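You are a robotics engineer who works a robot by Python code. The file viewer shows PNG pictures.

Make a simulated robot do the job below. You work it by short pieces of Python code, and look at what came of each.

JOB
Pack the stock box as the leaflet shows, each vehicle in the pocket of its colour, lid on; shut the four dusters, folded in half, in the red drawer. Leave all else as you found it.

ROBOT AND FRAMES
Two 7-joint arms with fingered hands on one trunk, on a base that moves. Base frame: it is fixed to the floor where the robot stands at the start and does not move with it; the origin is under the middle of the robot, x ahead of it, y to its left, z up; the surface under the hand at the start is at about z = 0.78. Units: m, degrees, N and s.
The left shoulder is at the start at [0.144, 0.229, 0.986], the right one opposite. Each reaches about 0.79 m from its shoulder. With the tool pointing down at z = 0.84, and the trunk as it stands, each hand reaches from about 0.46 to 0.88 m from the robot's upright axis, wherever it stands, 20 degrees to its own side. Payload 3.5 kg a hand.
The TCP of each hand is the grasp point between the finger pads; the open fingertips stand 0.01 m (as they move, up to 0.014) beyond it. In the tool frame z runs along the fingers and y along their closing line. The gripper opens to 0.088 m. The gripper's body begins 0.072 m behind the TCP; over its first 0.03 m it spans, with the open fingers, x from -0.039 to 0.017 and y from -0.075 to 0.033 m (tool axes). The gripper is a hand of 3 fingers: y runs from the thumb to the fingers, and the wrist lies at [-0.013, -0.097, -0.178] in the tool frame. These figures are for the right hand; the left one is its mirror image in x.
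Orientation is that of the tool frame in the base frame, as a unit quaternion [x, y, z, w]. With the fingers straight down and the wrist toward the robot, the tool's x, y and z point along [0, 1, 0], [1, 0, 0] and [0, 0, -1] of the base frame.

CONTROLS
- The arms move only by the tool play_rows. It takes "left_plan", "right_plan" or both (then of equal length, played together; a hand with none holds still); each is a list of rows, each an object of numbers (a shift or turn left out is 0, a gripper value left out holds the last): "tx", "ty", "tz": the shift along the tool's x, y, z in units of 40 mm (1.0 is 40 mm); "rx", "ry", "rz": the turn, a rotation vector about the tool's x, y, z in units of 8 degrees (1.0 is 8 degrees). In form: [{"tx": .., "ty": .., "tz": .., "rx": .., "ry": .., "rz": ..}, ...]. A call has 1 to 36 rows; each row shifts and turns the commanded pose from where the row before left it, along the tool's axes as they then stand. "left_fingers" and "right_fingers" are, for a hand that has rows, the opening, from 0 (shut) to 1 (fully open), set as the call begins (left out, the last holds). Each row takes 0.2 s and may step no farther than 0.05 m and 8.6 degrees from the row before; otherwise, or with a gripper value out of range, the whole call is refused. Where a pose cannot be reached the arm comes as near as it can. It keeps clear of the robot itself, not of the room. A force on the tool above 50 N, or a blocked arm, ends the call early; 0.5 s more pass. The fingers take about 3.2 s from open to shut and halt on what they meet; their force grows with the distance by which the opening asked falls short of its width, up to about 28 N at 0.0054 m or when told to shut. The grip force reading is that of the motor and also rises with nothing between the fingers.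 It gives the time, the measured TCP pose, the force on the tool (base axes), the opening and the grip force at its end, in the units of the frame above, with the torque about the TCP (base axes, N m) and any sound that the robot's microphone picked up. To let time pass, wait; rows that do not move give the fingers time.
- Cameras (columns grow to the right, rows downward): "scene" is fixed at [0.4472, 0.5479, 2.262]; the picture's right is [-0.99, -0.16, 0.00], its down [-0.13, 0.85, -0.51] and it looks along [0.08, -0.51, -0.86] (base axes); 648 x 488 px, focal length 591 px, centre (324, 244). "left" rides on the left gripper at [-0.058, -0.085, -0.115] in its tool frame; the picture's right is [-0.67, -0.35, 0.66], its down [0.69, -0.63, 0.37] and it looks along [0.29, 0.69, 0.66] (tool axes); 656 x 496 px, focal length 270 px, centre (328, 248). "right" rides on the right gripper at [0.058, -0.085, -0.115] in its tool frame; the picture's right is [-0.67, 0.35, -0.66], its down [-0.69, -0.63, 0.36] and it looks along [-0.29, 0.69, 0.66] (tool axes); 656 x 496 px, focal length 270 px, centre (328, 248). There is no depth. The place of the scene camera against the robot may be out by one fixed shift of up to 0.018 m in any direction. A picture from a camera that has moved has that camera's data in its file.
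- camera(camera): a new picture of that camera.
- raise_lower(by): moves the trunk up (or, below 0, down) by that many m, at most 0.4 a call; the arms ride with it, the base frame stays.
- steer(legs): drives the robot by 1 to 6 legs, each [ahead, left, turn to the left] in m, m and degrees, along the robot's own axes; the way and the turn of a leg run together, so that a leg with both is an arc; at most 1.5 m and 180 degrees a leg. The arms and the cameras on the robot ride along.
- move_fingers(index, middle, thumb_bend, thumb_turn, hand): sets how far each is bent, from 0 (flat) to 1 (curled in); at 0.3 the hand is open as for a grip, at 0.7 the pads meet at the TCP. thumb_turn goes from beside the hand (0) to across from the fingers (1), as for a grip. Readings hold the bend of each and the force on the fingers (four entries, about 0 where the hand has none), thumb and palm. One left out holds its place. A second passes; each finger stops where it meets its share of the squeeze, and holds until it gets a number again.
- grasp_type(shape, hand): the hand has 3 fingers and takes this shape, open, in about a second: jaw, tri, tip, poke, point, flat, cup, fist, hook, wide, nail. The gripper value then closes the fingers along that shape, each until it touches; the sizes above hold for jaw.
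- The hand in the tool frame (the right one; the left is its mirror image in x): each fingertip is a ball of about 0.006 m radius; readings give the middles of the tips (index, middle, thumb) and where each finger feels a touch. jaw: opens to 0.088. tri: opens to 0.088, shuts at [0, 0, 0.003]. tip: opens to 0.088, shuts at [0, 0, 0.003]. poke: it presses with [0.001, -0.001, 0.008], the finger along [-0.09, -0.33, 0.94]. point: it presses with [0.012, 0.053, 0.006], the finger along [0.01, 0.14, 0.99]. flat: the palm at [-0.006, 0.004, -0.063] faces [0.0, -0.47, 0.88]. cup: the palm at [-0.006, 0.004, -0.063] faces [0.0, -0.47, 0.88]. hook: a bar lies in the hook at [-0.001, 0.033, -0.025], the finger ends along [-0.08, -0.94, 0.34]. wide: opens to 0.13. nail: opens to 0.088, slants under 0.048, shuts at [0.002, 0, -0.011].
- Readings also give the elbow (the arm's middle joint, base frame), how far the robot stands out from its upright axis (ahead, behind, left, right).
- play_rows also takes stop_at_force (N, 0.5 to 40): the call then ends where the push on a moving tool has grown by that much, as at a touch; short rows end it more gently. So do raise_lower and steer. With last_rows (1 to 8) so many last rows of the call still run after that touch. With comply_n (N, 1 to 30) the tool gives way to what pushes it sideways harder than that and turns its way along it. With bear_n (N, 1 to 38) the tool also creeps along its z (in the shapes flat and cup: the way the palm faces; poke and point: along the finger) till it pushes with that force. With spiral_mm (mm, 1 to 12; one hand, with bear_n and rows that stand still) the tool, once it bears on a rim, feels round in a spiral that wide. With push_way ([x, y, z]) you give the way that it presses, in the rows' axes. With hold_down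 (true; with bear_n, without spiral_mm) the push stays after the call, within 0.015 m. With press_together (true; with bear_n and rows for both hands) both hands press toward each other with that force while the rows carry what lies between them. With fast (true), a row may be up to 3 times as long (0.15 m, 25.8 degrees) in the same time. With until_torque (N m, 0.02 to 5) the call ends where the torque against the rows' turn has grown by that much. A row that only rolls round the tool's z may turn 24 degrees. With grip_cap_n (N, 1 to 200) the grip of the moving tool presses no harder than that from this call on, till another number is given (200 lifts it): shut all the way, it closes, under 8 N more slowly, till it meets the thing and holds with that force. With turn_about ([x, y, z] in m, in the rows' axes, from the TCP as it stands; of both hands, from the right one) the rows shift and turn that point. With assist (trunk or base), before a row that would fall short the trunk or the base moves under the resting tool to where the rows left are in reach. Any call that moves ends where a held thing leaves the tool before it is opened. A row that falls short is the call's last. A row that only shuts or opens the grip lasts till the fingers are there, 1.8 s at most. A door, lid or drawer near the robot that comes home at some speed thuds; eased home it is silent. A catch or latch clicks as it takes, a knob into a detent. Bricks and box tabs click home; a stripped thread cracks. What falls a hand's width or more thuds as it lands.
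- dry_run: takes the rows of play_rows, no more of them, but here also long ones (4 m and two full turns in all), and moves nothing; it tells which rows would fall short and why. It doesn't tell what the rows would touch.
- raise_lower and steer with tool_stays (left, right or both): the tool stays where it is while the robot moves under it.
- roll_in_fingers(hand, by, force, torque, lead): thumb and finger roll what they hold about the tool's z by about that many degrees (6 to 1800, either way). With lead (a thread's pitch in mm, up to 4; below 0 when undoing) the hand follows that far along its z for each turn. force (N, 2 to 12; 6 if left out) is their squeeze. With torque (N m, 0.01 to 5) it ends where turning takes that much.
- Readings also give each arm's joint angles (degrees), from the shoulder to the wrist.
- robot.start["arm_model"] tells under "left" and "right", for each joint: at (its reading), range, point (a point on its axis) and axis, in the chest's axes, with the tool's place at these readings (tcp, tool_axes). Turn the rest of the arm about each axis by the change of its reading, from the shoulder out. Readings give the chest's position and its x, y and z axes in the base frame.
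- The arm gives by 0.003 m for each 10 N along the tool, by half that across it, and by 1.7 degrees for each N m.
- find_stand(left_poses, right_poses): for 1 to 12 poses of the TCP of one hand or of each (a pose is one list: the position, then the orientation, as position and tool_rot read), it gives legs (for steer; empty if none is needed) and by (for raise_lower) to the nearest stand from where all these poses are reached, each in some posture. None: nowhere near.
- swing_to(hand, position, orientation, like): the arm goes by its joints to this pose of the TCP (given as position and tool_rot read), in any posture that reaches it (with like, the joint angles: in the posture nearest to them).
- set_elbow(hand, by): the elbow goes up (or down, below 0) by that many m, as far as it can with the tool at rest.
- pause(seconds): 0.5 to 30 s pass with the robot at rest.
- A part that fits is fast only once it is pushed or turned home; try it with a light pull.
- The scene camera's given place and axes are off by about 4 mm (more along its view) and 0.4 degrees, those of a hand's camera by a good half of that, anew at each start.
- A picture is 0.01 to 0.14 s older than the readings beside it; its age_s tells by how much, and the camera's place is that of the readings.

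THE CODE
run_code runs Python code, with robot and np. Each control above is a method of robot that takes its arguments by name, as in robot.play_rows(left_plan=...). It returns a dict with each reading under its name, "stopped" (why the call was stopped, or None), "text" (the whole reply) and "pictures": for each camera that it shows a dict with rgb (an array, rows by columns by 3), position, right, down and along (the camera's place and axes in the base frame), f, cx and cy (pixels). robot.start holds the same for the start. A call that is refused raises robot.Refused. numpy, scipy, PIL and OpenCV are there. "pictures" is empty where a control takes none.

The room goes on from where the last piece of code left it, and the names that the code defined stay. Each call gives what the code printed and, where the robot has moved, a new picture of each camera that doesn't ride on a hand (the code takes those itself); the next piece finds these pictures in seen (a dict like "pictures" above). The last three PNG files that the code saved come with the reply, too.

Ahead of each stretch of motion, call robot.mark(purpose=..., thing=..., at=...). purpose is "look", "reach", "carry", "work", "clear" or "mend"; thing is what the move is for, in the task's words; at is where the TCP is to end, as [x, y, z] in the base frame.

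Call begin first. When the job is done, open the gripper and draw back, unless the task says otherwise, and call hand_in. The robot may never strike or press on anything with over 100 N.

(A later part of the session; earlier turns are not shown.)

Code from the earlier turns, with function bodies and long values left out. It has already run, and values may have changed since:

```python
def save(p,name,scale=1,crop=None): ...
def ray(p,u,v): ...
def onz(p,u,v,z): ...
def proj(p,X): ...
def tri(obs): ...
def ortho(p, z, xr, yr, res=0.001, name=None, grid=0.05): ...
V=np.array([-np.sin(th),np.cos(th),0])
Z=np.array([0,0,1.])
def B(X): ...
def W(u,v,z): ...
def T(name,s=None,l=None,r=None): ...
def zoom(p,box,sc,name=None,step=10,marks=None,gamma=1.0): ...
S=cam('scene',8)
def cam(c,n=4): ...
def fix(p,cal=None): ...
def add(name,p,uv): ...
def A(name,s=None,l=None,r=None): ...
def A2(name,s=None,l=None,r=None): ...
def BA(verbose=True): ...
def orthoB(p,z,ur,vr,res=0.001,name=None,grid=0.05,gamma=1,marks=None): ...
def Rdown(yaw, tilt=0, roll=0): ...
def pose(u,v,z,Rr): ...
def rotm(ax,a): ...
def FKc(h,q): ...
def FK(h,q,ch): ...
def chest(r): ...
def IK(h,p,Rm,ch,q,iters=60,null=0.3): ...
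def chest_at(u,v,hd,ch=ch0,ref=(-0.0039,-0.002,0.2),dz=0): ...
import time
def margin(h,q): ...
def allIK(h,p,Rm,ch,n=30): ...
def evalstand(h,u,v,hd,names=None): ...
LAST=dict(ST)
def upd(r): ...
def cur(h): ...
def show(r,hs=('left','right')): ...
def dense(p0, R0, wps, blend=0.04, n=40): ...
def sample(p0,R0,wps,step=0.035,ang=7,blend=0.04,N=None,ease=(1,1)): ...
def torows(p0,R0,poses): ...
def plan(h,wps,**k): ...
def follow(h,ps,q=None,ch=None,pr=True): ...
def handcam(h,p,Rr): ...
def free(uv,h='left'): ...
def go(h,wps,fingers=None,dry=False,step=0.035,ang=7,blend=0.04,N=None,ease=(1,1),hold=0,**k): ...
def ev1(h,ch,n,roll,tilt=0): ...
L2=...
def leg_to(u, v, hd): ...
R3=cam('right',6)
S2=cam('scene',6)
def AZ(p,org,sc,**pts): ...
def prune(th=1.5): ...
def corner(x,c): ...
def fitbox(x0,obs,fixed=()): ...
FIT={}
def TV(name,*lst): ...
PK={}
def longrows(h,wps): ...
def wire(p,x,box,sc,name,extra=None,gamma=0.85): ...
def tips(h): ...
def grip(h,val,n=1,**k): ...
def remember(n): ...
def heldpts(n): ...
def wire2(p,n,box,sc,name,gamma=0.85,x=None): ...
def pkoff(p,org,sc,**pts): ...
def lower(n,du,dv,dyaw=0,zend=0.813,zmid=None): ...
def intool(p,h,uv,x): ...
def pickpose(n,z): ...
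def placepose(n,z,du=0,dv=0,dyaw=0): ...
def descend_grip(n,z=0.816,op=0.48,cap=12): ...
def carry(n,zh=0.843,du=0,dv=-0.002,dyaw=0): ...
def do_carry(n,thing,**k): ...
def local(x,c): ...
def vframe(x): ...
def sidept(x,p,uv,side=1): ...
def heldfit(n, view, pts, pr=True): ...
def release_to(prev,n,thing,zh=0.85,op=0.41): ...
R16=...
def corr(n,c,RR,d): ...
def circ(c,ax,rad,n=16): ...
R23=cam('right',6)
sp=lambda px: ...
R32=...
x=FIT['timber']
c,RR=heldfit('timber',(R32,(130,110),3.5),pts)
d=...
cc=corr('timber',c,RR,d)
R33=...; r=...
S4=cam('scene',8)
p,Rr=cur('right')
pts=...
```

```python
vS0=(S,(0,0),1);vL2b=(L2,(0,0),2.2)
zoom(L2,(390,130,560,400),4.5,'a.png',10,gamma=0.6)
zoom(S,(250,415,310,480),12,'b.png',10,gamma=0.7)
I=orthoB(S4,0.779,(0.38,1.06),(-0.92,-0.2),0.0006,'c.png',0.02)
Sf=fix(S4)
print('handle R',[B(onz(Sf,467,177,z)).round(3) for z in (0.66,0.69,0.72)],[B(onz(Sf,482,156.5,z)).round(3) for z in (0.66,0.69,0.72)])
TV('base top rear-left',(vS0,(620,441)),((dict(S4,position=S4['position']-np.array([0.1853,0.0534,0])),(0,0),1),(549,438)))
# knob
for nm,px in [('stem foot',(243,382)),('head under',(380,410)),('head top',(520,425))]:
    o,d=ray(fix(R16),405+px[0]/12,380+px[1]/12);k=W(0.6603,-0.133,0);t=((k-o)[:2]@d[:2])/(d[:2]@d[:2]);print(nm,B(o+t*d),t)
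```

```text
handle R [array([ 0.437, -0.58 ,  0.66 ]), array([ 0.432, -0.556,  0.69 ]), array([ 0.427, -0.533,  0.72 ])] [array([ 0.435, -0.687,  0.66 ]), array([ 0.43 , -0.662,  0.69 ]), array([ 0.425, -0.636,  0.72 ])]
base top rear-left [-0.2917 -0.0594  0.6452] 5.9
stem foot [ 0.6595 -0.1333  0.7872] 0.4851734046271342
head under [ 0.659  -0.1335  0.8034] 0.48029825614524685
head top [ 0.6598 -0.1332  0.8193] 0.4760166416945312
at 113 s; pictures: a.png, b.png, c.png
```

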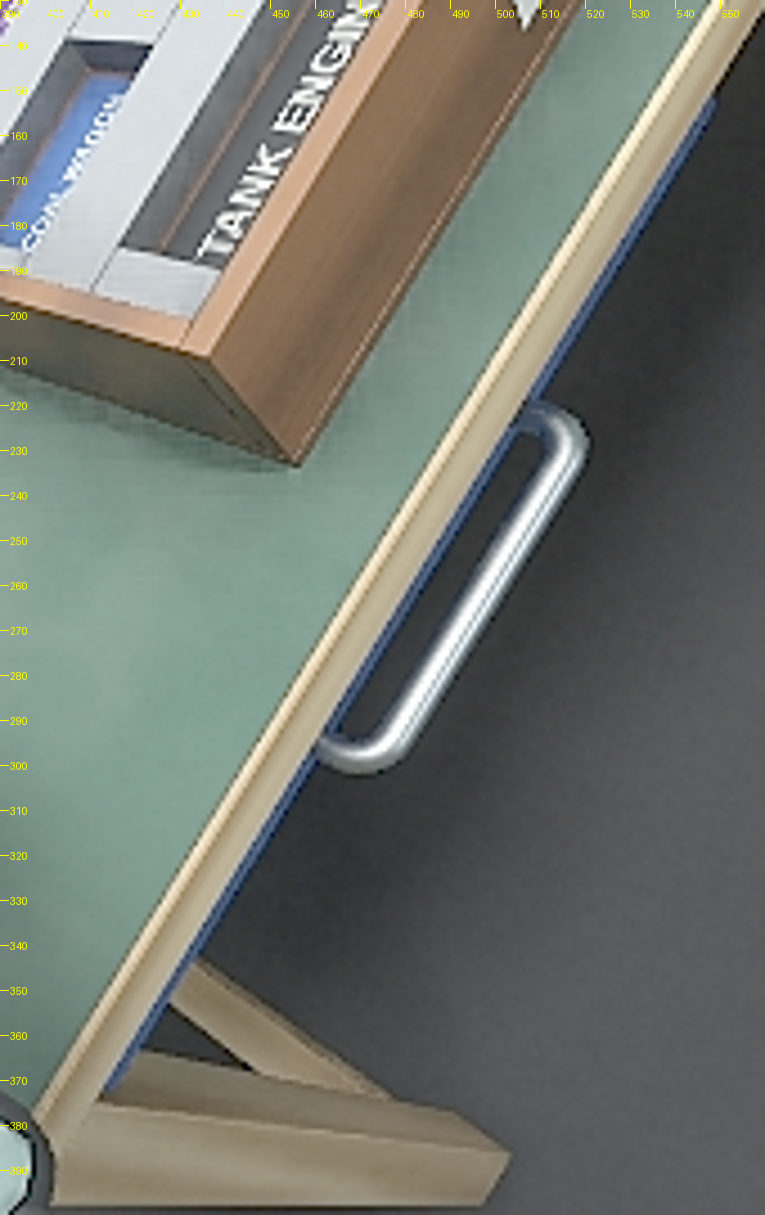

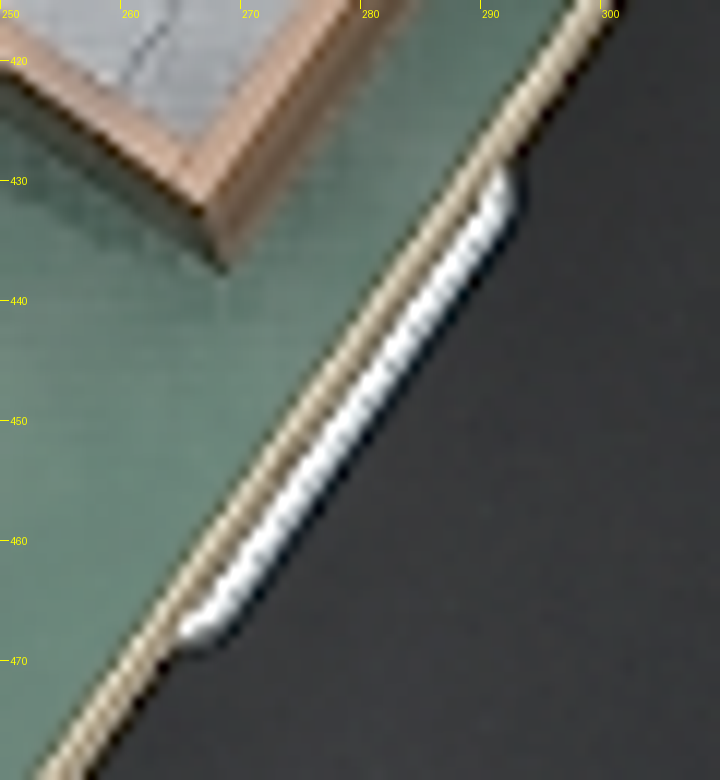

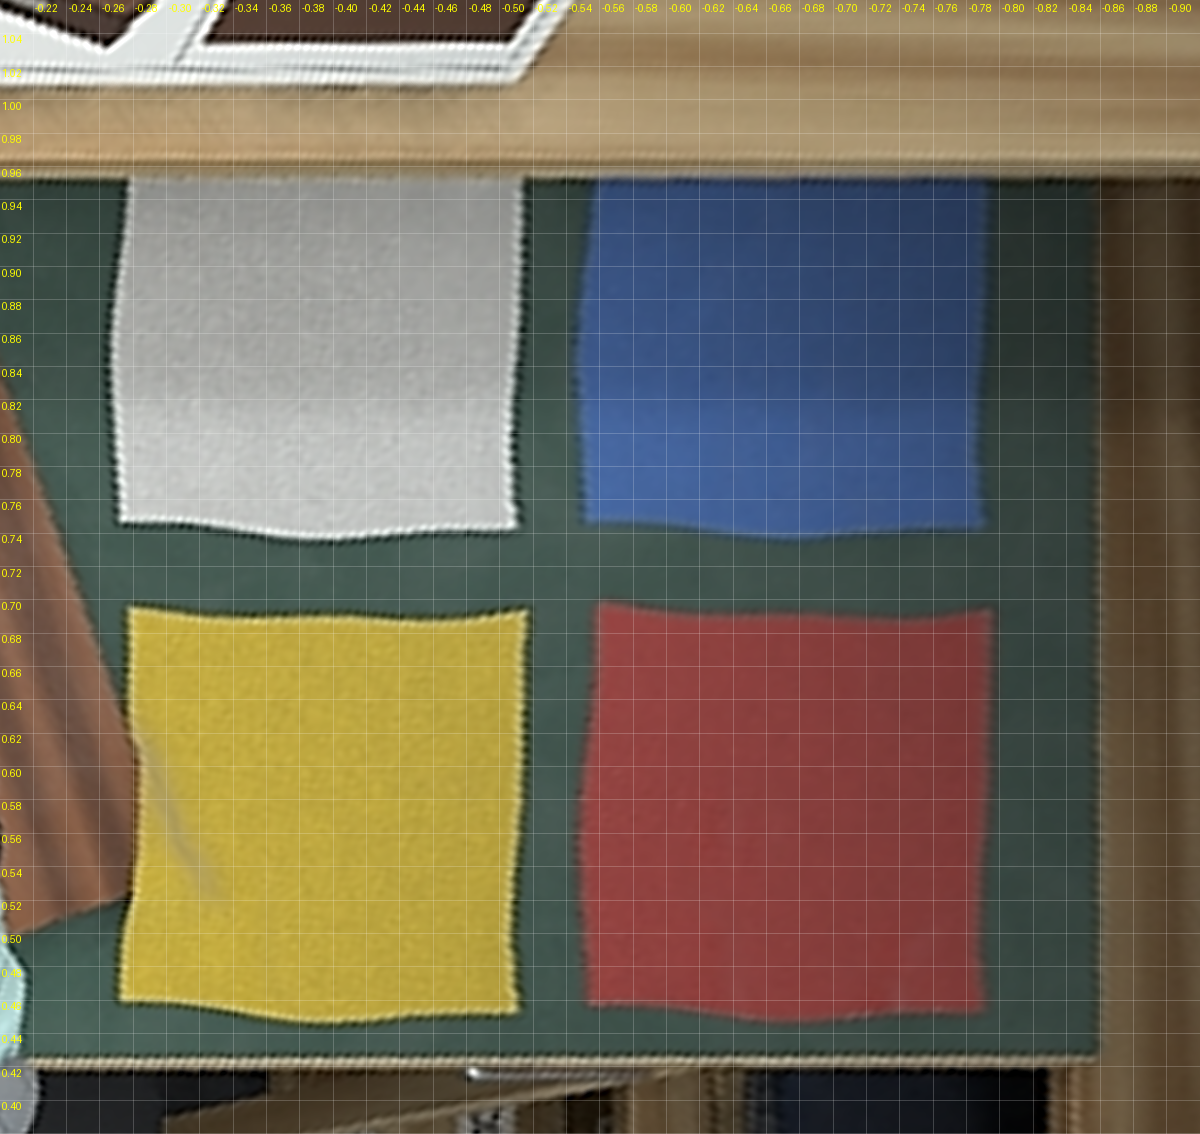

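```python
va=(L2,(390,130),4.5);vb=(S,(250,415),12)
hR=TV('blue handle R',(va,(572,450)),(vb,(497,205)));hL=TV('blue handle L',(va,(388,745)),(vb,(218,615)))
Lf=fix(L2)
for px in [(714,102),(103,1095)]:print([B(onz(Lf,390+px[0]/4.5,130+px[1]/4.5,z)).round(3) for z in (0.6,0.63,0.66,0.69)])
for px in [(520,412),(322,745)]:print('post',B(onz(Lf,390+px[0]/4.5,130+px[1]/4.5,hR[2])).round(3))
for px in [(735,60),(72,1100)]:print('top underside',[B(onz(Lf,390+px[0]/4.5,130+px[1]/4.5,z)).round(3) for z in (0.745,0.755)])
print('red handle',B(onz(Sf,467,177,hR[2])),B(onz(Sf,482,156.5,hR[2])))
# side shelf unit: front edges of its boards, on the plane v=-0.888
def onv(p,u,v,vv):
    o,d=ray(p,u,v);return o+d*(vv-o@V)/(d@V)
for nm,px in [('bottom',(560,256)),('s1',(589,214)),('s2',(627,159)),('s3',(648,82)),('s3b',(470,0))]:print(nm,B(onv(Sf,*px,-0.885)).round(3))
```

```text
blue handle R [0.4277 0.4349 0.6876] 0.2
blue handle L [0.4261 0.5372 0.6928] 0.2
[array([0.479, 0.261, 0.6  ]), array([0.468, 0.281, 0.63 ]), array([0.456, 0.3  , 0.66 ]), array([0.444, 0.32 , 0.69 ])]
[array([0.479, 0.697, 0.6  ]), array([0.467, 0.689, 0.63 ]), array([0.455, 0.681, 0.66 ]), array([0.444, 0.674, 0.69 ])]
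post [0.446 0.428 0.688]
post [0.444 0.546 0.688]
top underside [array([0.424, 0.343, 0.745]), array([0.42 , 0.35 , 0.755])]
top underside [array([0.428, 0.666, 0.745]), array([0.424, 0.664, 0.755])]
red handle [ 0.4321 -0.5582  0.6876] [ 0.43   -0.6636  0.6876]
bottom [ 0.018 -0.885  0.087]
s1 [ 0.022 -0.885  0.408]
s2 [ 0.026 -0.885  0.734]
s3 [ 0.102 -0.885  1.032]
s3b [ 0.679 -0.885  1.054]
at 113 s; pictures: none, as the robot has not moved
```

```python
DU=dict(yellow=(0.577,-0.395),red=(0.579,-0.676),white=(0.865,-0.392),blue=(0.865,-0.672))
ang=np.linspace(0,2*np.pi,48,endpoint=False)
OUT=np.stack([0.245*np.sign(np.cos(ang))*np.abs(np.cos(ang))**0.6,0.225*np.sign(np.sin(ang))*np.abs(np.sin(ang))**0.6],1)
def rectdist(Pq,u0,u1,v0,v1):
    du=np.maximum(u0-Pq[:,0],Pq[:,0]-u1);dv=np.maximum(v0-Pq[:,1],Pq[:,1]-v1)
    return np.where((du>0)&(dv>0),np.hypot(du,dv),np.maximum(du,dv)).min()
def baseclear(u,v,hd,D):
    a=np.radians(hd);Pq=OUT@np.array([[np.cos(a),np.sin(a)],[-np.sin(a),np.cos(a)]])+[u,v]
    return min(rectdist(Pq,0.462-D,1,-0.807,-0.417),rectdist(Pq,0.42-D,1,-0.675,-0.55),rectdist(Pq,0.42,1,-1,1),rectdist(Pq,-1,1,-2,-0.88))
def bestIK(h,p,Rr,ch,seeds=None):
    best=(-999,None,None)
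    for s in seeds or ([110,40,-70,60,90,-90,70],[135,60,-100,115,110,-95,110],[100,80,-50,110,130,-90,20]):
        q,e,ea,pts=IK(h,p,Rr.as_matrix(),ch,s,22)
        m=margin(h,q).min() if e<0.002 and ea<1 else -e*1000-ea
        if m>best[0]:best=(m,q,pts)
        if m>20:break
    return best
t=time.time();res=[]
for hd in (-10,-20,-30,-45):
  for v in (-0.15,-0.2,-0.25,-0.3,-0.35,-0.4,-0.45):
    u=0.16
    while baseclear(u,v,hd,0.26)<0.02:u-=0.01
    ch=chest_at(u,v,hd);o={}
    for nm,(uu,vv,z) in dict(blue=(0.865,-0.672,0.79),blueE=(0.76,-0.672,0.79),yel=(0.577,-0.395,0.79),drw=(0.35,-0.612,0.67),drwhi=(0.27,-0.612,0.92)).items():
        o[nm]=tuple(round(max(bestIK(h,W(uu,vv+s*0.1,z),Rdown(y),ch)[0] for y in (0,-25))) for h,s in (('left',1),('right',-1)))
    print(hd,v,round(u,2),o)
print(time.time()-t)
```

```text
-10 -0.15 0.14 {'blue': (-134, -36), 'blueE': (-73, 58), 'yel': (23, 4), 'drw': (-99, 15), 'drwhi': (0, -151)}
-10 -0.2 -0.0 {'blue': (-201, -134), 'blueE': (-115, -39), 'yel': (36, 32), 'drw': (14, 20), 'drwhi': (18, -30)}
-10 -0.25 -0.03 {'blue': (-192, -144), 'blueE': (-109, -47), 'yel': (37, 40), 'drw': (25, 15), 'drwhi': (20, 1)}
-10 -0.3 -0.05 {'blue': (-180, -147), 'blueE': (-95, -48), 'yel': (35, 47), 'drw': (34, 11), 'drwhi': (21, 1)}
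-10 -0.35 -0.05 {'blue': (-153, -135), 'blueE': (-65, -34), 'yel': (30, 47), 'drw': (28, 5), 'drwhi': (19, -46)}
-10 -0.4 -0.08 {'blue': (-154, -155), 'blueE': (-65, -54), 'yel': (35, 58), 'drw': (21, 6), 'drwhi': (13, -47)}
-10 -0.45 -0.09 {'blue': (-142, -155), 'blueE': (-51, -58), 'yel': (37, 49), 'drw': (13, 7), 'drwhi': (9, -50)}
-20 -0.15 0.11 {'blue': (-107, -80), 'blueE': (-47, 11), 'yel': (15, 19), 'drw': (6, 22), 'drwhi': (9, -34)}
-20 -0.2 0.01 {'blue': (-143, -162), 'blueE': (-68, -62), 'yel': (26, 41), 'drw': (22, 22), 'drwhi': (16, 11)}
-20 -0.25 -0.01 {'blue': (-128, -163), 'blueE': (-48, -55), 'yel': (21, 47), 'drw': (19, 17), 'drwhi': (15, 7)}
-20 -0.3 -0.03 {'blue': (-102, -168), 'blueE': (-31, -68), 'yel': (19, 54), 'drw': (17, 13), 'drwhi': (15, 2)}
-20 -0.35 -0.05 {'blue': (-103, -176), 'blueE': (-18, -75), 'yel': (20, 52), 'drw': (18, 12), 'drwhi': (13, -8)}
-20 -0.4 -0.07 {'blue': (-101, -184), 'blueE': (-7, -86), 'yel': (24, 41), 'drw': (10, 13), 'drwhi': (4, -15)}
-20 -0.45 -0.09 {'blue': (-98, -190), 'blueE': (9, -101), 'yel': (29, 30), 'drw': (4, 17), 'drwhi': (2, 0)}
-30 -0.15 0.08 {'blue': (-80, -159), 'blueE': (-16, -63), 'yel': (8, 36), 'drw': (9, 28), 'drwhi': (11, 17)}
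-30 -0.2 0.02 {'blue': (-89, -193), 'blueE': (-16, -93), 'yel': (13, 52), 'drw': (8, 26), 'drwhi': (12, 17)}
-30 -0.25 -0.0 {'blue': (-75, -196), 'blueE': (27, -97), 'yel': (9, 55), 'drw': (3, 22), 'drwhi': (11, 11)}
-30 -0.3 -0.04 {'blue': (-74, -222), 'blueE': (28, -122), 'yel': (13, 42), 'drw': (8, 23), 'drwhi': (13, 9)}
-30 -0.35 -0.07 {'blue': (-82, -235), 'blueE': (31, -140), 'yel': (18, 30), 'drw': (9, 25), 'drwhi': (5, 9)}
-30 -0.4 -0.09 {'blue': (-79, -257), 'blueE': (37, -152), 'yel': (22, 17), 'drw': (2, 26), 'drwhi': (0, 9)}
-30 -0.45 -0.09 {'blue': (-61, -255), 'blueE': (49, -149), 'yel': (24, -4), 'drw': (-32, 27), 'drwhi': (-37, 9)}
-45 -0.15 0.11 {'blue': (26, -198), 'blueE': (66, -98), 'yel': (-28, 48), 'drw': (-2, 34), 'drwhi': (5, 26)}
-45 -0.2 0.05 {'blue': (9, -238), 'blueE': (67, -131), 'yel': (-37, 42), 'drw': (-5, 34), 'drwhi': (5, 22)}
-45 -0.25 -0.0 {'blue': (-15, -272), 'blueE': (66, -169), 'yel': (-14, 28), 'drw': (-22, 36), 'drwhi': (5, 21)}
-45 -0.3 -0.05 {'blue': (-33, -311), 'blueE': (61, -205), 'yel': (7, 5), 'drw': (-7, 41), 'drwhi': (2, 24)}
-45 -0.35 -0.08 {'blue': (-42, -334), 'blueE': (59, -226), 'yel': (11, -45), 'drw': (-24, 44), 'drwhi': (-34, 25)}
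-45 -0.4 -0.09 {'blue': (-33, -340), 'blueE': (64, -229), 'yel': (8, -63), 'drw': (-56, 44), 'drwhi': (-42, 24)}
-45 -0.45 -0.11 {'blue': (-37, -356), 'blueE': (63, -238), 'yel': (5, -178), 'drw': (-77, 45), 'drwhi': (-78, 29)}
10.066054582595825
at 113 s; pictures: none, as the robot has not moved
```

```python
t=time.time()
for hd in (-12,-18,-24):
  for v in (-0.18,-0.22,-0.26,-0.30):
    u=0.16
    while baseclear(u,v,hd,0.27)<0.02:u-=0.005
    ch=chest_at(u,v,hd);o={}
    for nm,(uu,vv,z,w,tl) in dict(blueE=(0.765,-0.672,0.79,0.085,10),whiteE=(0.765,-0.392,0.79,0.095,0),red=(0.579,-0.676,0.79,0.1,0),yel=(0.577,-0.395,0.79,0.1,0),drw=(0.365,-0.612,0.67,0.1,0),drwA=(0.23,-0.612,0.80,0.1,0),drwB=(0.37,-0.612,0.92,0.1,0)).items():
        o[nm]=tuple(round(max(bestIK(h,W(uu,vv+s*w,z),Rdown(y,tl),ch)[0] for y in ((-15,-35) if h=='left' else (0,-20)))) for h,s in (('left',1),('right',-1)))
    o['lid']=(round(bestIK('left',W(0.66,-0.133,0.81),Rdown(-40),ch)[0]),round(bestIK('left',W(0.568,0.311,0.865),Rdown(30),ch)[0]))
    print(hd,v,round(u,3),o)
print(time.time()-t)
```

```text
-12 -0.18 0.02 {'blueE': (-108, -7), 'whiteE': (58, 52), 'red': (-12, 59), 'yel': (34, 30), 'drw': (16, 24), 'drwA': (10, -71), 'drwB': (28, 15), 'lid': (34, 11)}
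-12 -0.22 -0.02 {'blueE': (-101, -31), 'whiteE': (52, 18), 'red': (15, 65), 'yel': (35, 39), 'drw': (26, 21), 'drwA': (20, -26), 'drwB': (35, 21), 'lid': (43, 18)}
-12 -0.26 -0.04 {'blueE': (-91, -35), 'whiteE': (50, -20), 'red': (28, 64), 'yel': (34, 45), 'drw': (34, 18), 'drwA': (22, -23), 'drwB': (37, 20), 'lid': (48, 23)}
-12 -0.3 -0.055 {'blueE': (-78, -36), 'whiteE': (49, -38), 'red': (37, 67), 'yel': (34, 51), 'drw': (37, 15), 'drwA': (20, -91), 'drwB': (36, 17), 'lid': (53, 28)}
-18 -0.18 0.025 {'blueE': (-74, -29), 'whiteE': (70, 37), 'red': (23, 67), 'yel': (26, 35), 'drw': (23, 25), 'drwA': (15, -12), 'drwB': (31, 23), 'lid': (27, 1)}
-18 -0.22 -0.015 {'blueE': (-73, -52), 'whiteE': (66, -23), 'red': (32, 70), 'yel': (27, 45), 'drw': (33, 23), 'drwA': (20, 3), 'drwB': (34, 25), 'lid': (36, 9)}
-18 -0.26 -0.03 {'blueE': (-54, -51), 'whiteE': (67, -39), 'red': (41, 68), 'yel': (25, 50), 'drw': (37, 20), 'drwA': (16, -36), 'drwB': (35, 21), 'lid': (40, 13)}
-18 -0.3 -0.04 {'blueE': (-38, -46), 'whiteE': (68, -51), 'red': (49, 69), 'yel': (24, 55), 'drw': (29, 16), 'drwA': (11, -94), 'drwB': (28, 17), 'lid': (44, 18)}
-24 -0.18 0.025 {'blueE': (-42, -57), 'whiteE': (61, -11), 'red': (36, 68), 'yel': (19, 42), 'drw': (30, 28), 'drwA': (17, 9), 'drwB': (30, 29), 'lid': (23, -73)}
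-24 -0.22 -0.005 {'blueE': (-33, -65), 'whiteE': (66, -41), 'red': (45, 67), 'yel': (18, 50), 'drw': (34, 25), 'drwA': (14, 3), 'drwB': (32, 27), 'lid': (29, -5)}
-24 -0.26 -0.025 {'blueE': (-18, -73), 'whiteE': (68, -61), 'red': (53, 68), 'yel': (18, 57), 'drw': (30, 23), 'drwA': (10, -21), 'drwB': (30, 24), 'lid': (35, 5)}
-24 -0.3 -0.045 {'blueE': (-8, -81), 'whiteE': (68, -83), 'red': (60, 67), 'yel': (20, 52), 'drw': (23, 21), 'drwA': (6, -57), 'drwB': (23, 23), 'lid': (39, 12)}
5.2262022495269775
at 113 s; pictures: none, as the robot has not moved
```

```python
robot.mark(purpose='clear',thing='timber wagon',at=list(cur('right')[0]+0.08*Z))
r=grip('right',0.39)
p,Rr=cur('right')
r=go('right',[(p+0.08*Z,Rr)],step=0.03)
R34=cam('right',6);zoom(R34,(0,0,480,496),2.6,'a.png',50,gamma=0.8)
```

```text
t 113.8 stopped: None
right B [0.5047 0.2391 0.8167] y [ 0.999  0.008 -0.034] z [-0.031 -0.254 -0.967] F [0.3 1.1 1.8] gap 0.0328 grip 0.1 ff [0.2, 0.1, 0.0, 0.0, 0.1, 0.0] 
   q [159.4, 28.8, -110.2, 131.1, 130.7, -91.7, 165.8] elbow [0.536 0.11  1.202]
   tips [[0.005, 0.0247, 0.0028], [-0.0083, 0.0232, 0.0029], [-0.0002, -0.0233, 0.003]]
t 115.0 stopped: None
right B [0.5045 0.2392 0.8963] y [ 0.999  0.008 -0.036] z [-0.033 -0.253 -0.967] F [ 0.7  0.6 -0.6] gap 0.0344 grip 0.0 ff [0.0, 0.1, 0.1, 0.0, 0.0, 0.1] 
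   q [168.1, 37.3, -106.5, 128.3, 144.2, -99.0, 156.1] elbow [0.516 0.057 1.241]
   err mm [-0.3  0.1 -0.4] deg 0.11 rows 3
at 115 s; pictures: scene, a.png
```

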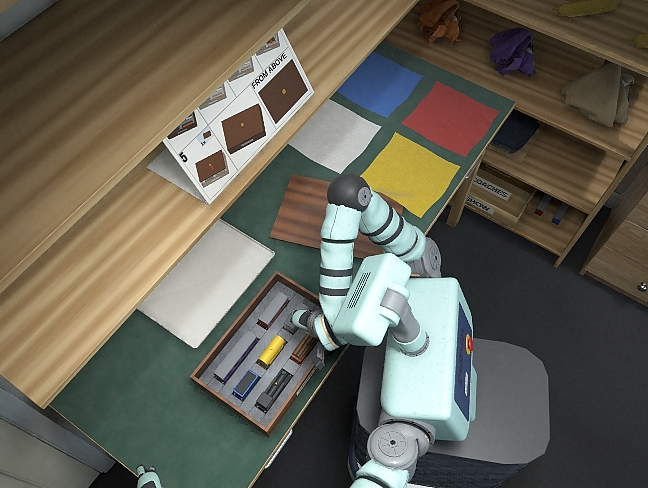

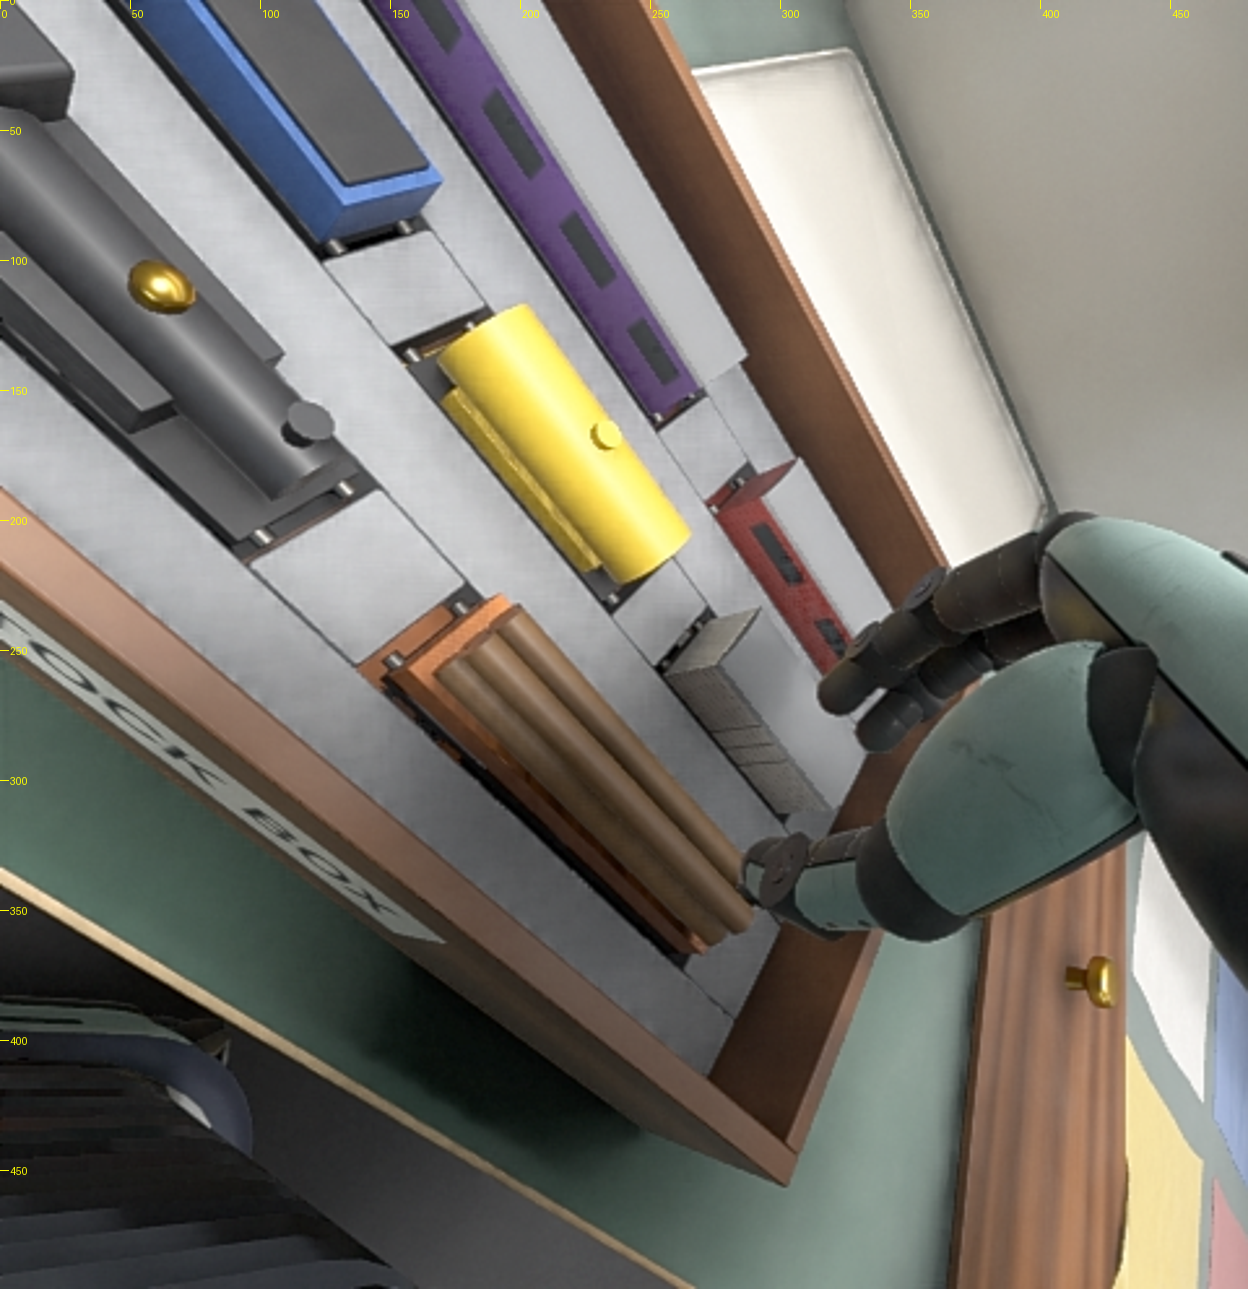

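```python
x0=FIT['timber'].copy();x0[:3]=[0.5048,0.2375,-np.pi/2];x0[5:]+=0.002
fitbox(x0,[((R34,(0,0),2.6),[((-1,-1,1),(413,672)),((-1,1,1),(500,594)),((1,-1,1),(707,951)),((-1,-1,0),(393,680))]),((R33,(130,110),2.5),[])],fixed=(3,4))
lg=leg_to(-0.015,-0.22,-18);print(lg)
robot.mark(purpose='reach',thing='lid',at=list(W(0.675,-0.046,0.97)))
r=upd(robot.steer(legs=[lg]));show(r);print(r['robot x, y, heading'],B([*r['robot x, y, heading'][:2],0]),r['stands out'])
L4=cam('left',6);R35=cam('right',6);S5=cam('scene',6)
zoom(L4,(0,0,656,496),2,'a.png',50);zoom(R35,(0,0,656,496),2,'b.png',50,gamma=0.7)
```

```text
u 0.5060 v 0.2366 yaw -88.9 L 0.1210 W 0.0295 zt 0.8119 zb 0.7997 rms 0.49 max 1.4
[-0.1823, -0.341, -42.9]
t 117.8 stopped: None
left B [ 0.6776 -0.0524  0.9699] y [ 0.448 -0.894 -0.   ] z [-0.002 -0.001 -1.   ] F [ 0.4  1.1 -0.2] gap 0.0876 grip 0.1 ff [0.1, 0.1, 0.0, 0.1, 0.1, 0.0] 
   q [106.7, 94.3, -63.9, 80.9, 146.9, -90.1, -3.2] elbow [0.399 0.164 1.057]
right B [ 0.3277 -0.3872  0.8963] y [ 0.731 -0.681 -0.037] z [-0.198 -0.159 -0.967] F [-1.   0.3  1.4] gap 0.0344 grip 0.0 ff [0.1, 0.0, 0.0, 0.0, 0.1, 0.1] 
   q [168.1, 37.4, -106.6, 128.3, 144.1, -98.9, 156.2] elbow [ 0.212 -0.528  1.241]
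[-0.1056, -0.194, -43.5] [-0.0137 -0.2205  0.    ] [0.66, 0.26, 0.56, 0.29]
at 118 s; pictures: scene, a.png, b.png
```

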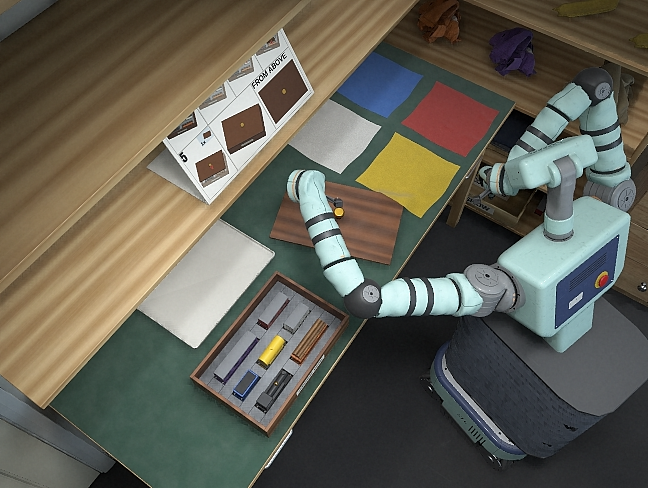

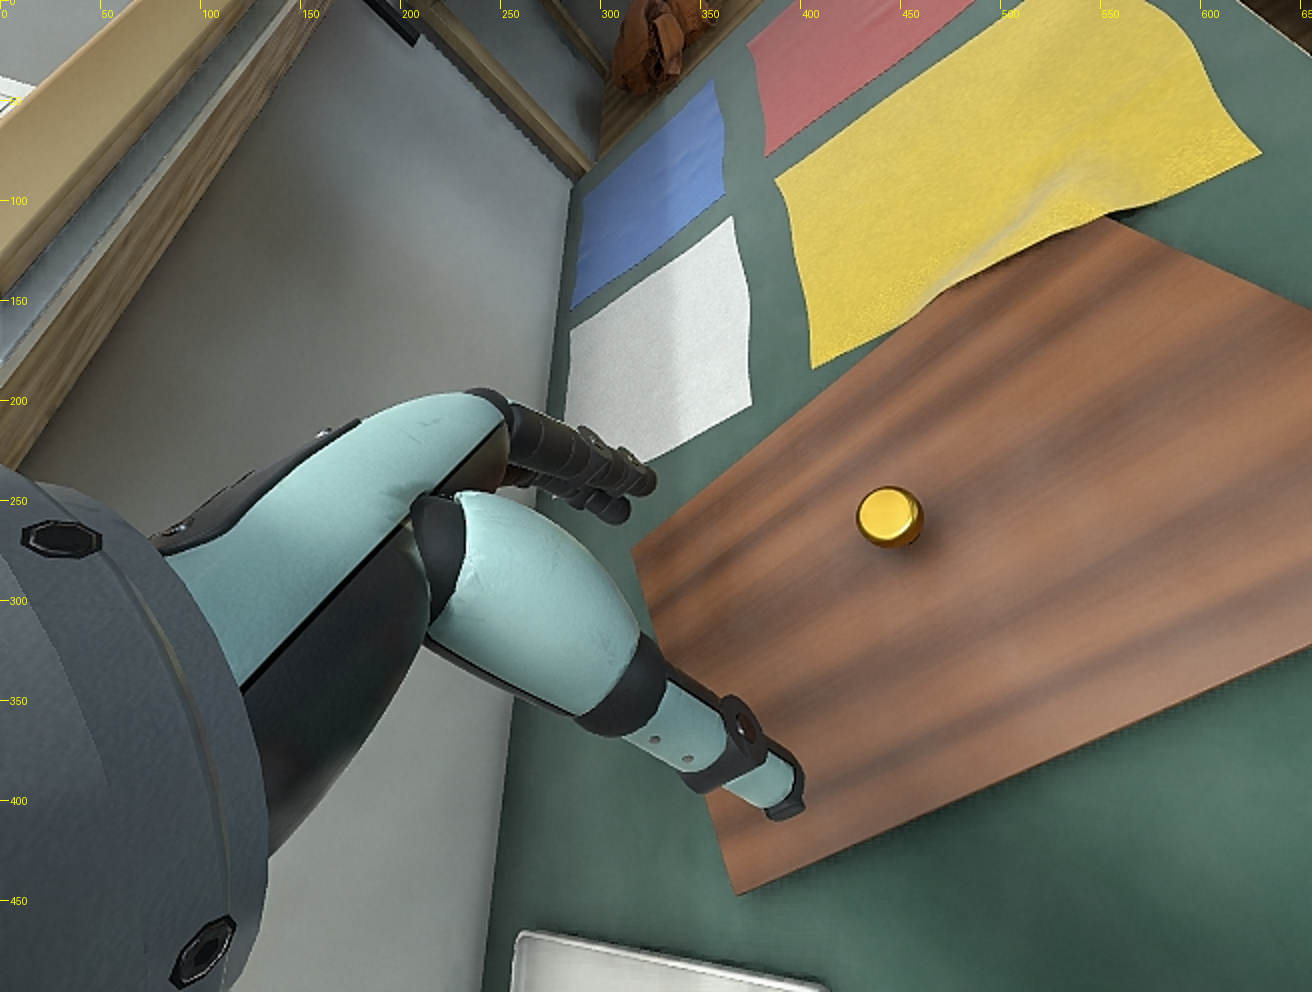

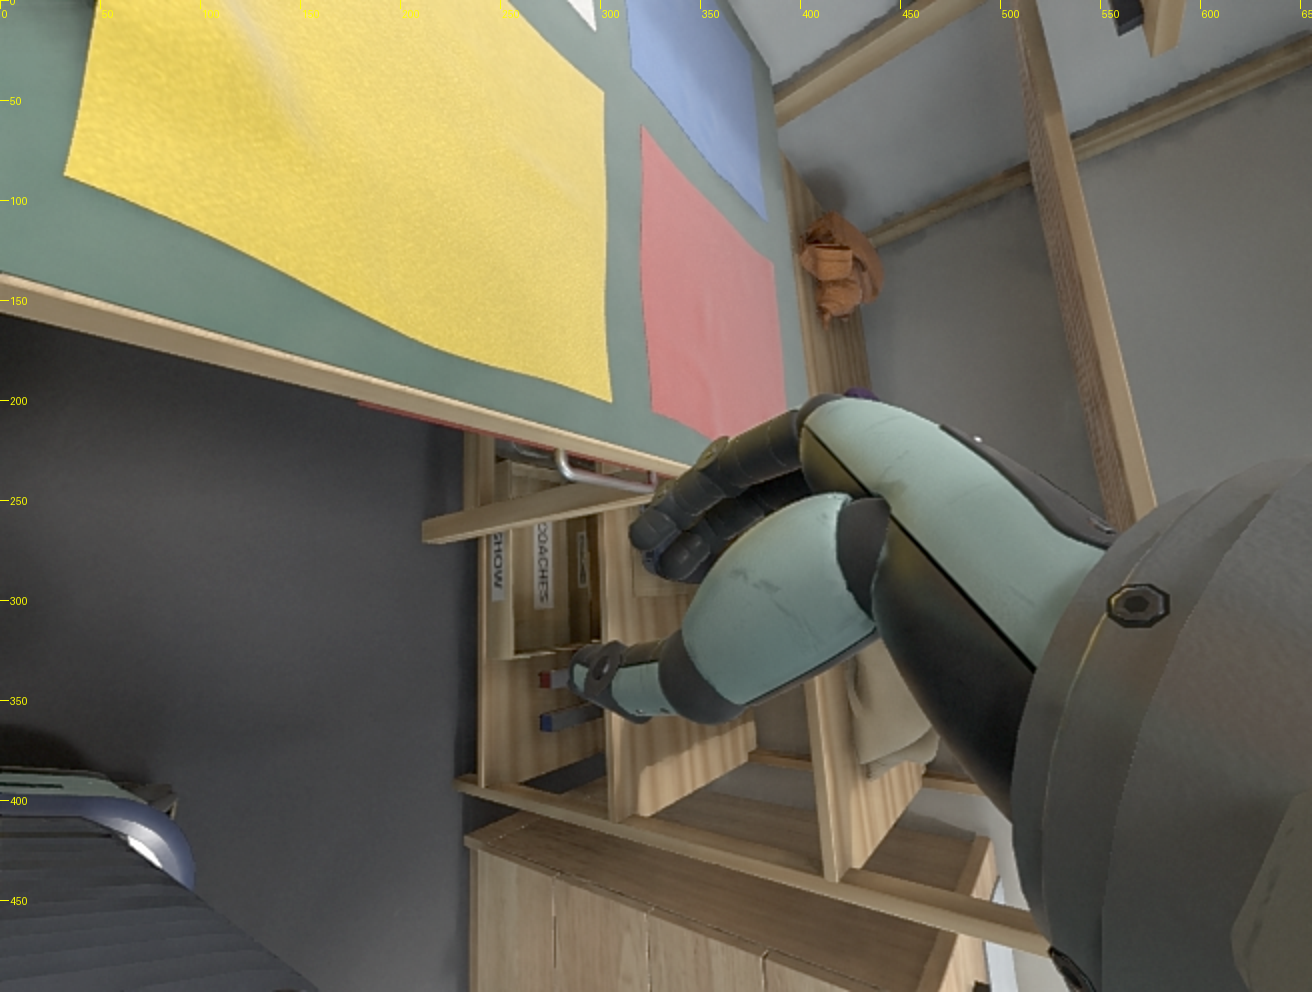

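```python
Lf=fix(L4)
cFL=B(onz(Lf,736/2,895/2,0.7876));cFR=B(onz(Lf,631/2,550/2,0.7876));kn=B(onz(Lf,886/2,513/2,0.819));print(cFL,cFR,kn,np.linalg.norm(cFL-cFR))
e1=B(onz(Lf,1311/2,645/2,0.7876))-cFL;print('long side',np.degrees(np.arctan2(-e1[1],-e1[0])),'short side',np.degrees(np.arctan2(*(cFL-cFR)[[1,0]])))
TV('knob top',((L4,(0,0),2),(886,513)),((R16,(405,380),12),(520,425)),((R3,(0,0),2),(509,654)))
print('head dia',np.linalg.norm(onz(Lf,856/2,517/2,0.812)-onz(Lf,923/2,517/2,0.812)),np.linalg.norm(onz(Lf,889/2,486/2,0.812)-onz(Lf,889/2,548/2,0.812)))
for psi in (-65,-55,-45):
    w=[(W(0.66,-0.133,0.85),Rdown(psi)),(W(0.66,-0.133,0.814),Rdown(psi)),(W(0.65,-0.03,0.895),Rdown(psi+10)),(W(0.568,0.311,0.895),Rdown(psi+70.4)),(W(0.568,0.311,0.868),Rdown(psi+70.4))]
    print(psi,robot.dry_run(left_plan=longrows('left',w))['text'].split('\n')[0][:200],[bestIK('left',x[0],x[1],chest(LAST))[1].round() for x in (w[1],w[-1])])
```

```text
[0.7864 0.0393 0.7876] [ 0.8655 -0.1816  0.7876] [ 0.6581 -0.1304  0.819 ] 0.2347105335213757
long side 19.64360809176094 short side 109.68872865591463
knob top [ 0.6582 -0.1303  0.8199] 0.4
head dia 0.034136520362787345 0.03446450742294721
-65 every row is in reach [array([ 77.,  84., -48.,  96., 121., -67.,   0.]), array([ 97., 138., -94.,  90., 129., -52.,   7.])]
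-55 every row is in reach [array([ 79.,  87., -52., 101., 113., -63.,  14.]), array([ 89., 138., -89.,  94., 121., -48.,  23.])]
-45 every row is in reach [array([ 81.,  88., -55., 105., 103., -61.,  30.]), array([ 92., 138., -89.,  97., 109., -53.,  44.])]
at 118 s; pictures: scene
```

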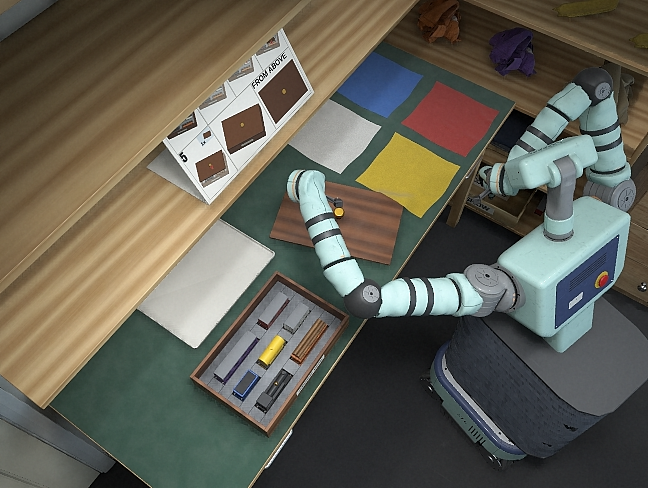

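```python
Rk=Rdown(-63.4);pk=W(0.6584,-0.1308,0.8145)-Rk.apply([0.001,0,0])
robot.mark(purpose='reach',thing='lid',at=list(pk))
r=go('left',[(pk+0.05*Z,Rk,0.03),(pk,Rk)],fingers=0.6,step=0.028)
r=grip('left',0.0,grip_cap_n=24);print(r.get('left_touch'))
LG=cur('left');L5=cam('left',6);zoom(L5,(0,0,656,496),2,'a.png',50)
```

```text
t 120.7 stopped: None
left B [ 0.6575 -0.1312  0.8142] y [ 0.448 -0.894 -0.   ] z [-0.004 -0.002 -1.   ] F [-0.8  0.4  0.4] gap 0.0544 grip 0.0 ff [0.1, 0.0, 0.0, 0.0, 0.1, 0.0] 
   q [91.1, 89.9, -68.3, 99.3, 124.4, -57.4, -2.7] elbow [0.415 0.16  1.017]
   err mm [-0.   0.  -0.3] deg 0.23 rows 9
t 123.1 stopped: stopped in row 1 (left hand): the held thing left the tool; the commanded pose is now the measured one
left B [ 0.6579 -0.1315  0.8145] y [ 0.448 -0.894  0.002] z [-0.003 -0.004 -1.   ] F [-0.9  0.5  0. ] gap 0.0076 grip 22.3 ff [0.0, 1.3, 0.0, 0.1, 0.0, 0.1] 
   q [91.4, 89.7, -68.9, 99.0, 124.5, -57.2, -3.1] elbow [0.415 0.16  1.018]
   tips [[-0.0034, 0.0047, 0.0024], [0.0091, 0.0044, 0.001], [0.0002, -0.0026, -0.0011]]
[None, [0.0112, 0.0025, 0.0013], None]
at 123 s; pictures: scene, a.png
```

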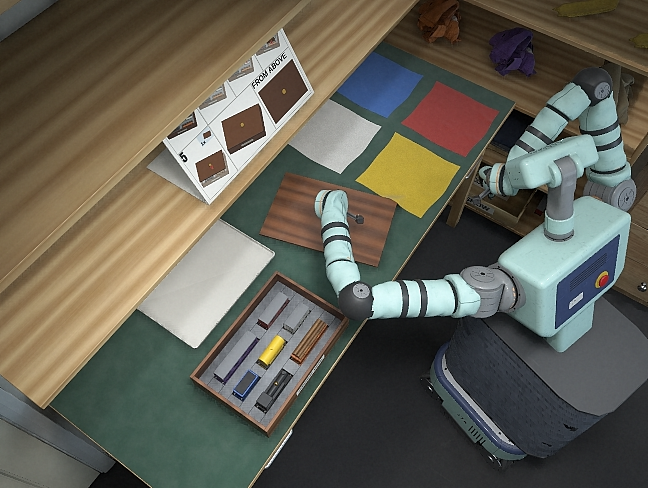

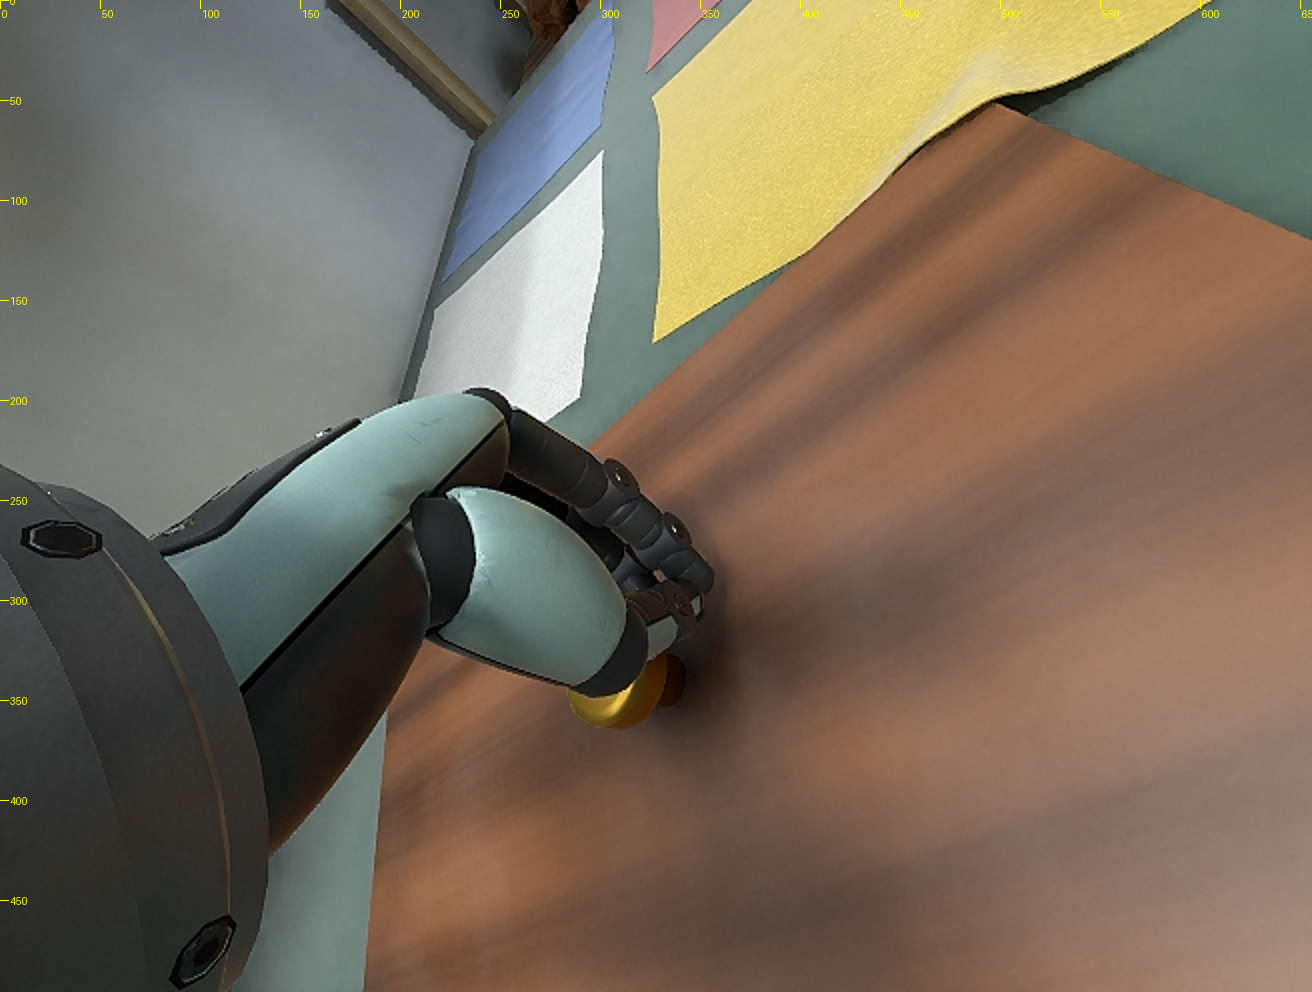

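```python
S6=cam('scene',6);Lf=fix(L5);Sf=fix(S6)
zoom(L5,(260,260,380,380),8,'a.png',10,gamma=0.7)
zoom(S6,(250,160,410,280),7,'b.png',10)
print('stem',B(onz(Lf,669/2,680/2,0.7876)),'head',B(onz(Lf,616/2,684/2,0.8115)))
```

```text
stem [ 0.682  -0.1169  0.7876] head [ 0.6819 -0.1125  0.8115]
at 123 s; pictures: a.png, b.png
```

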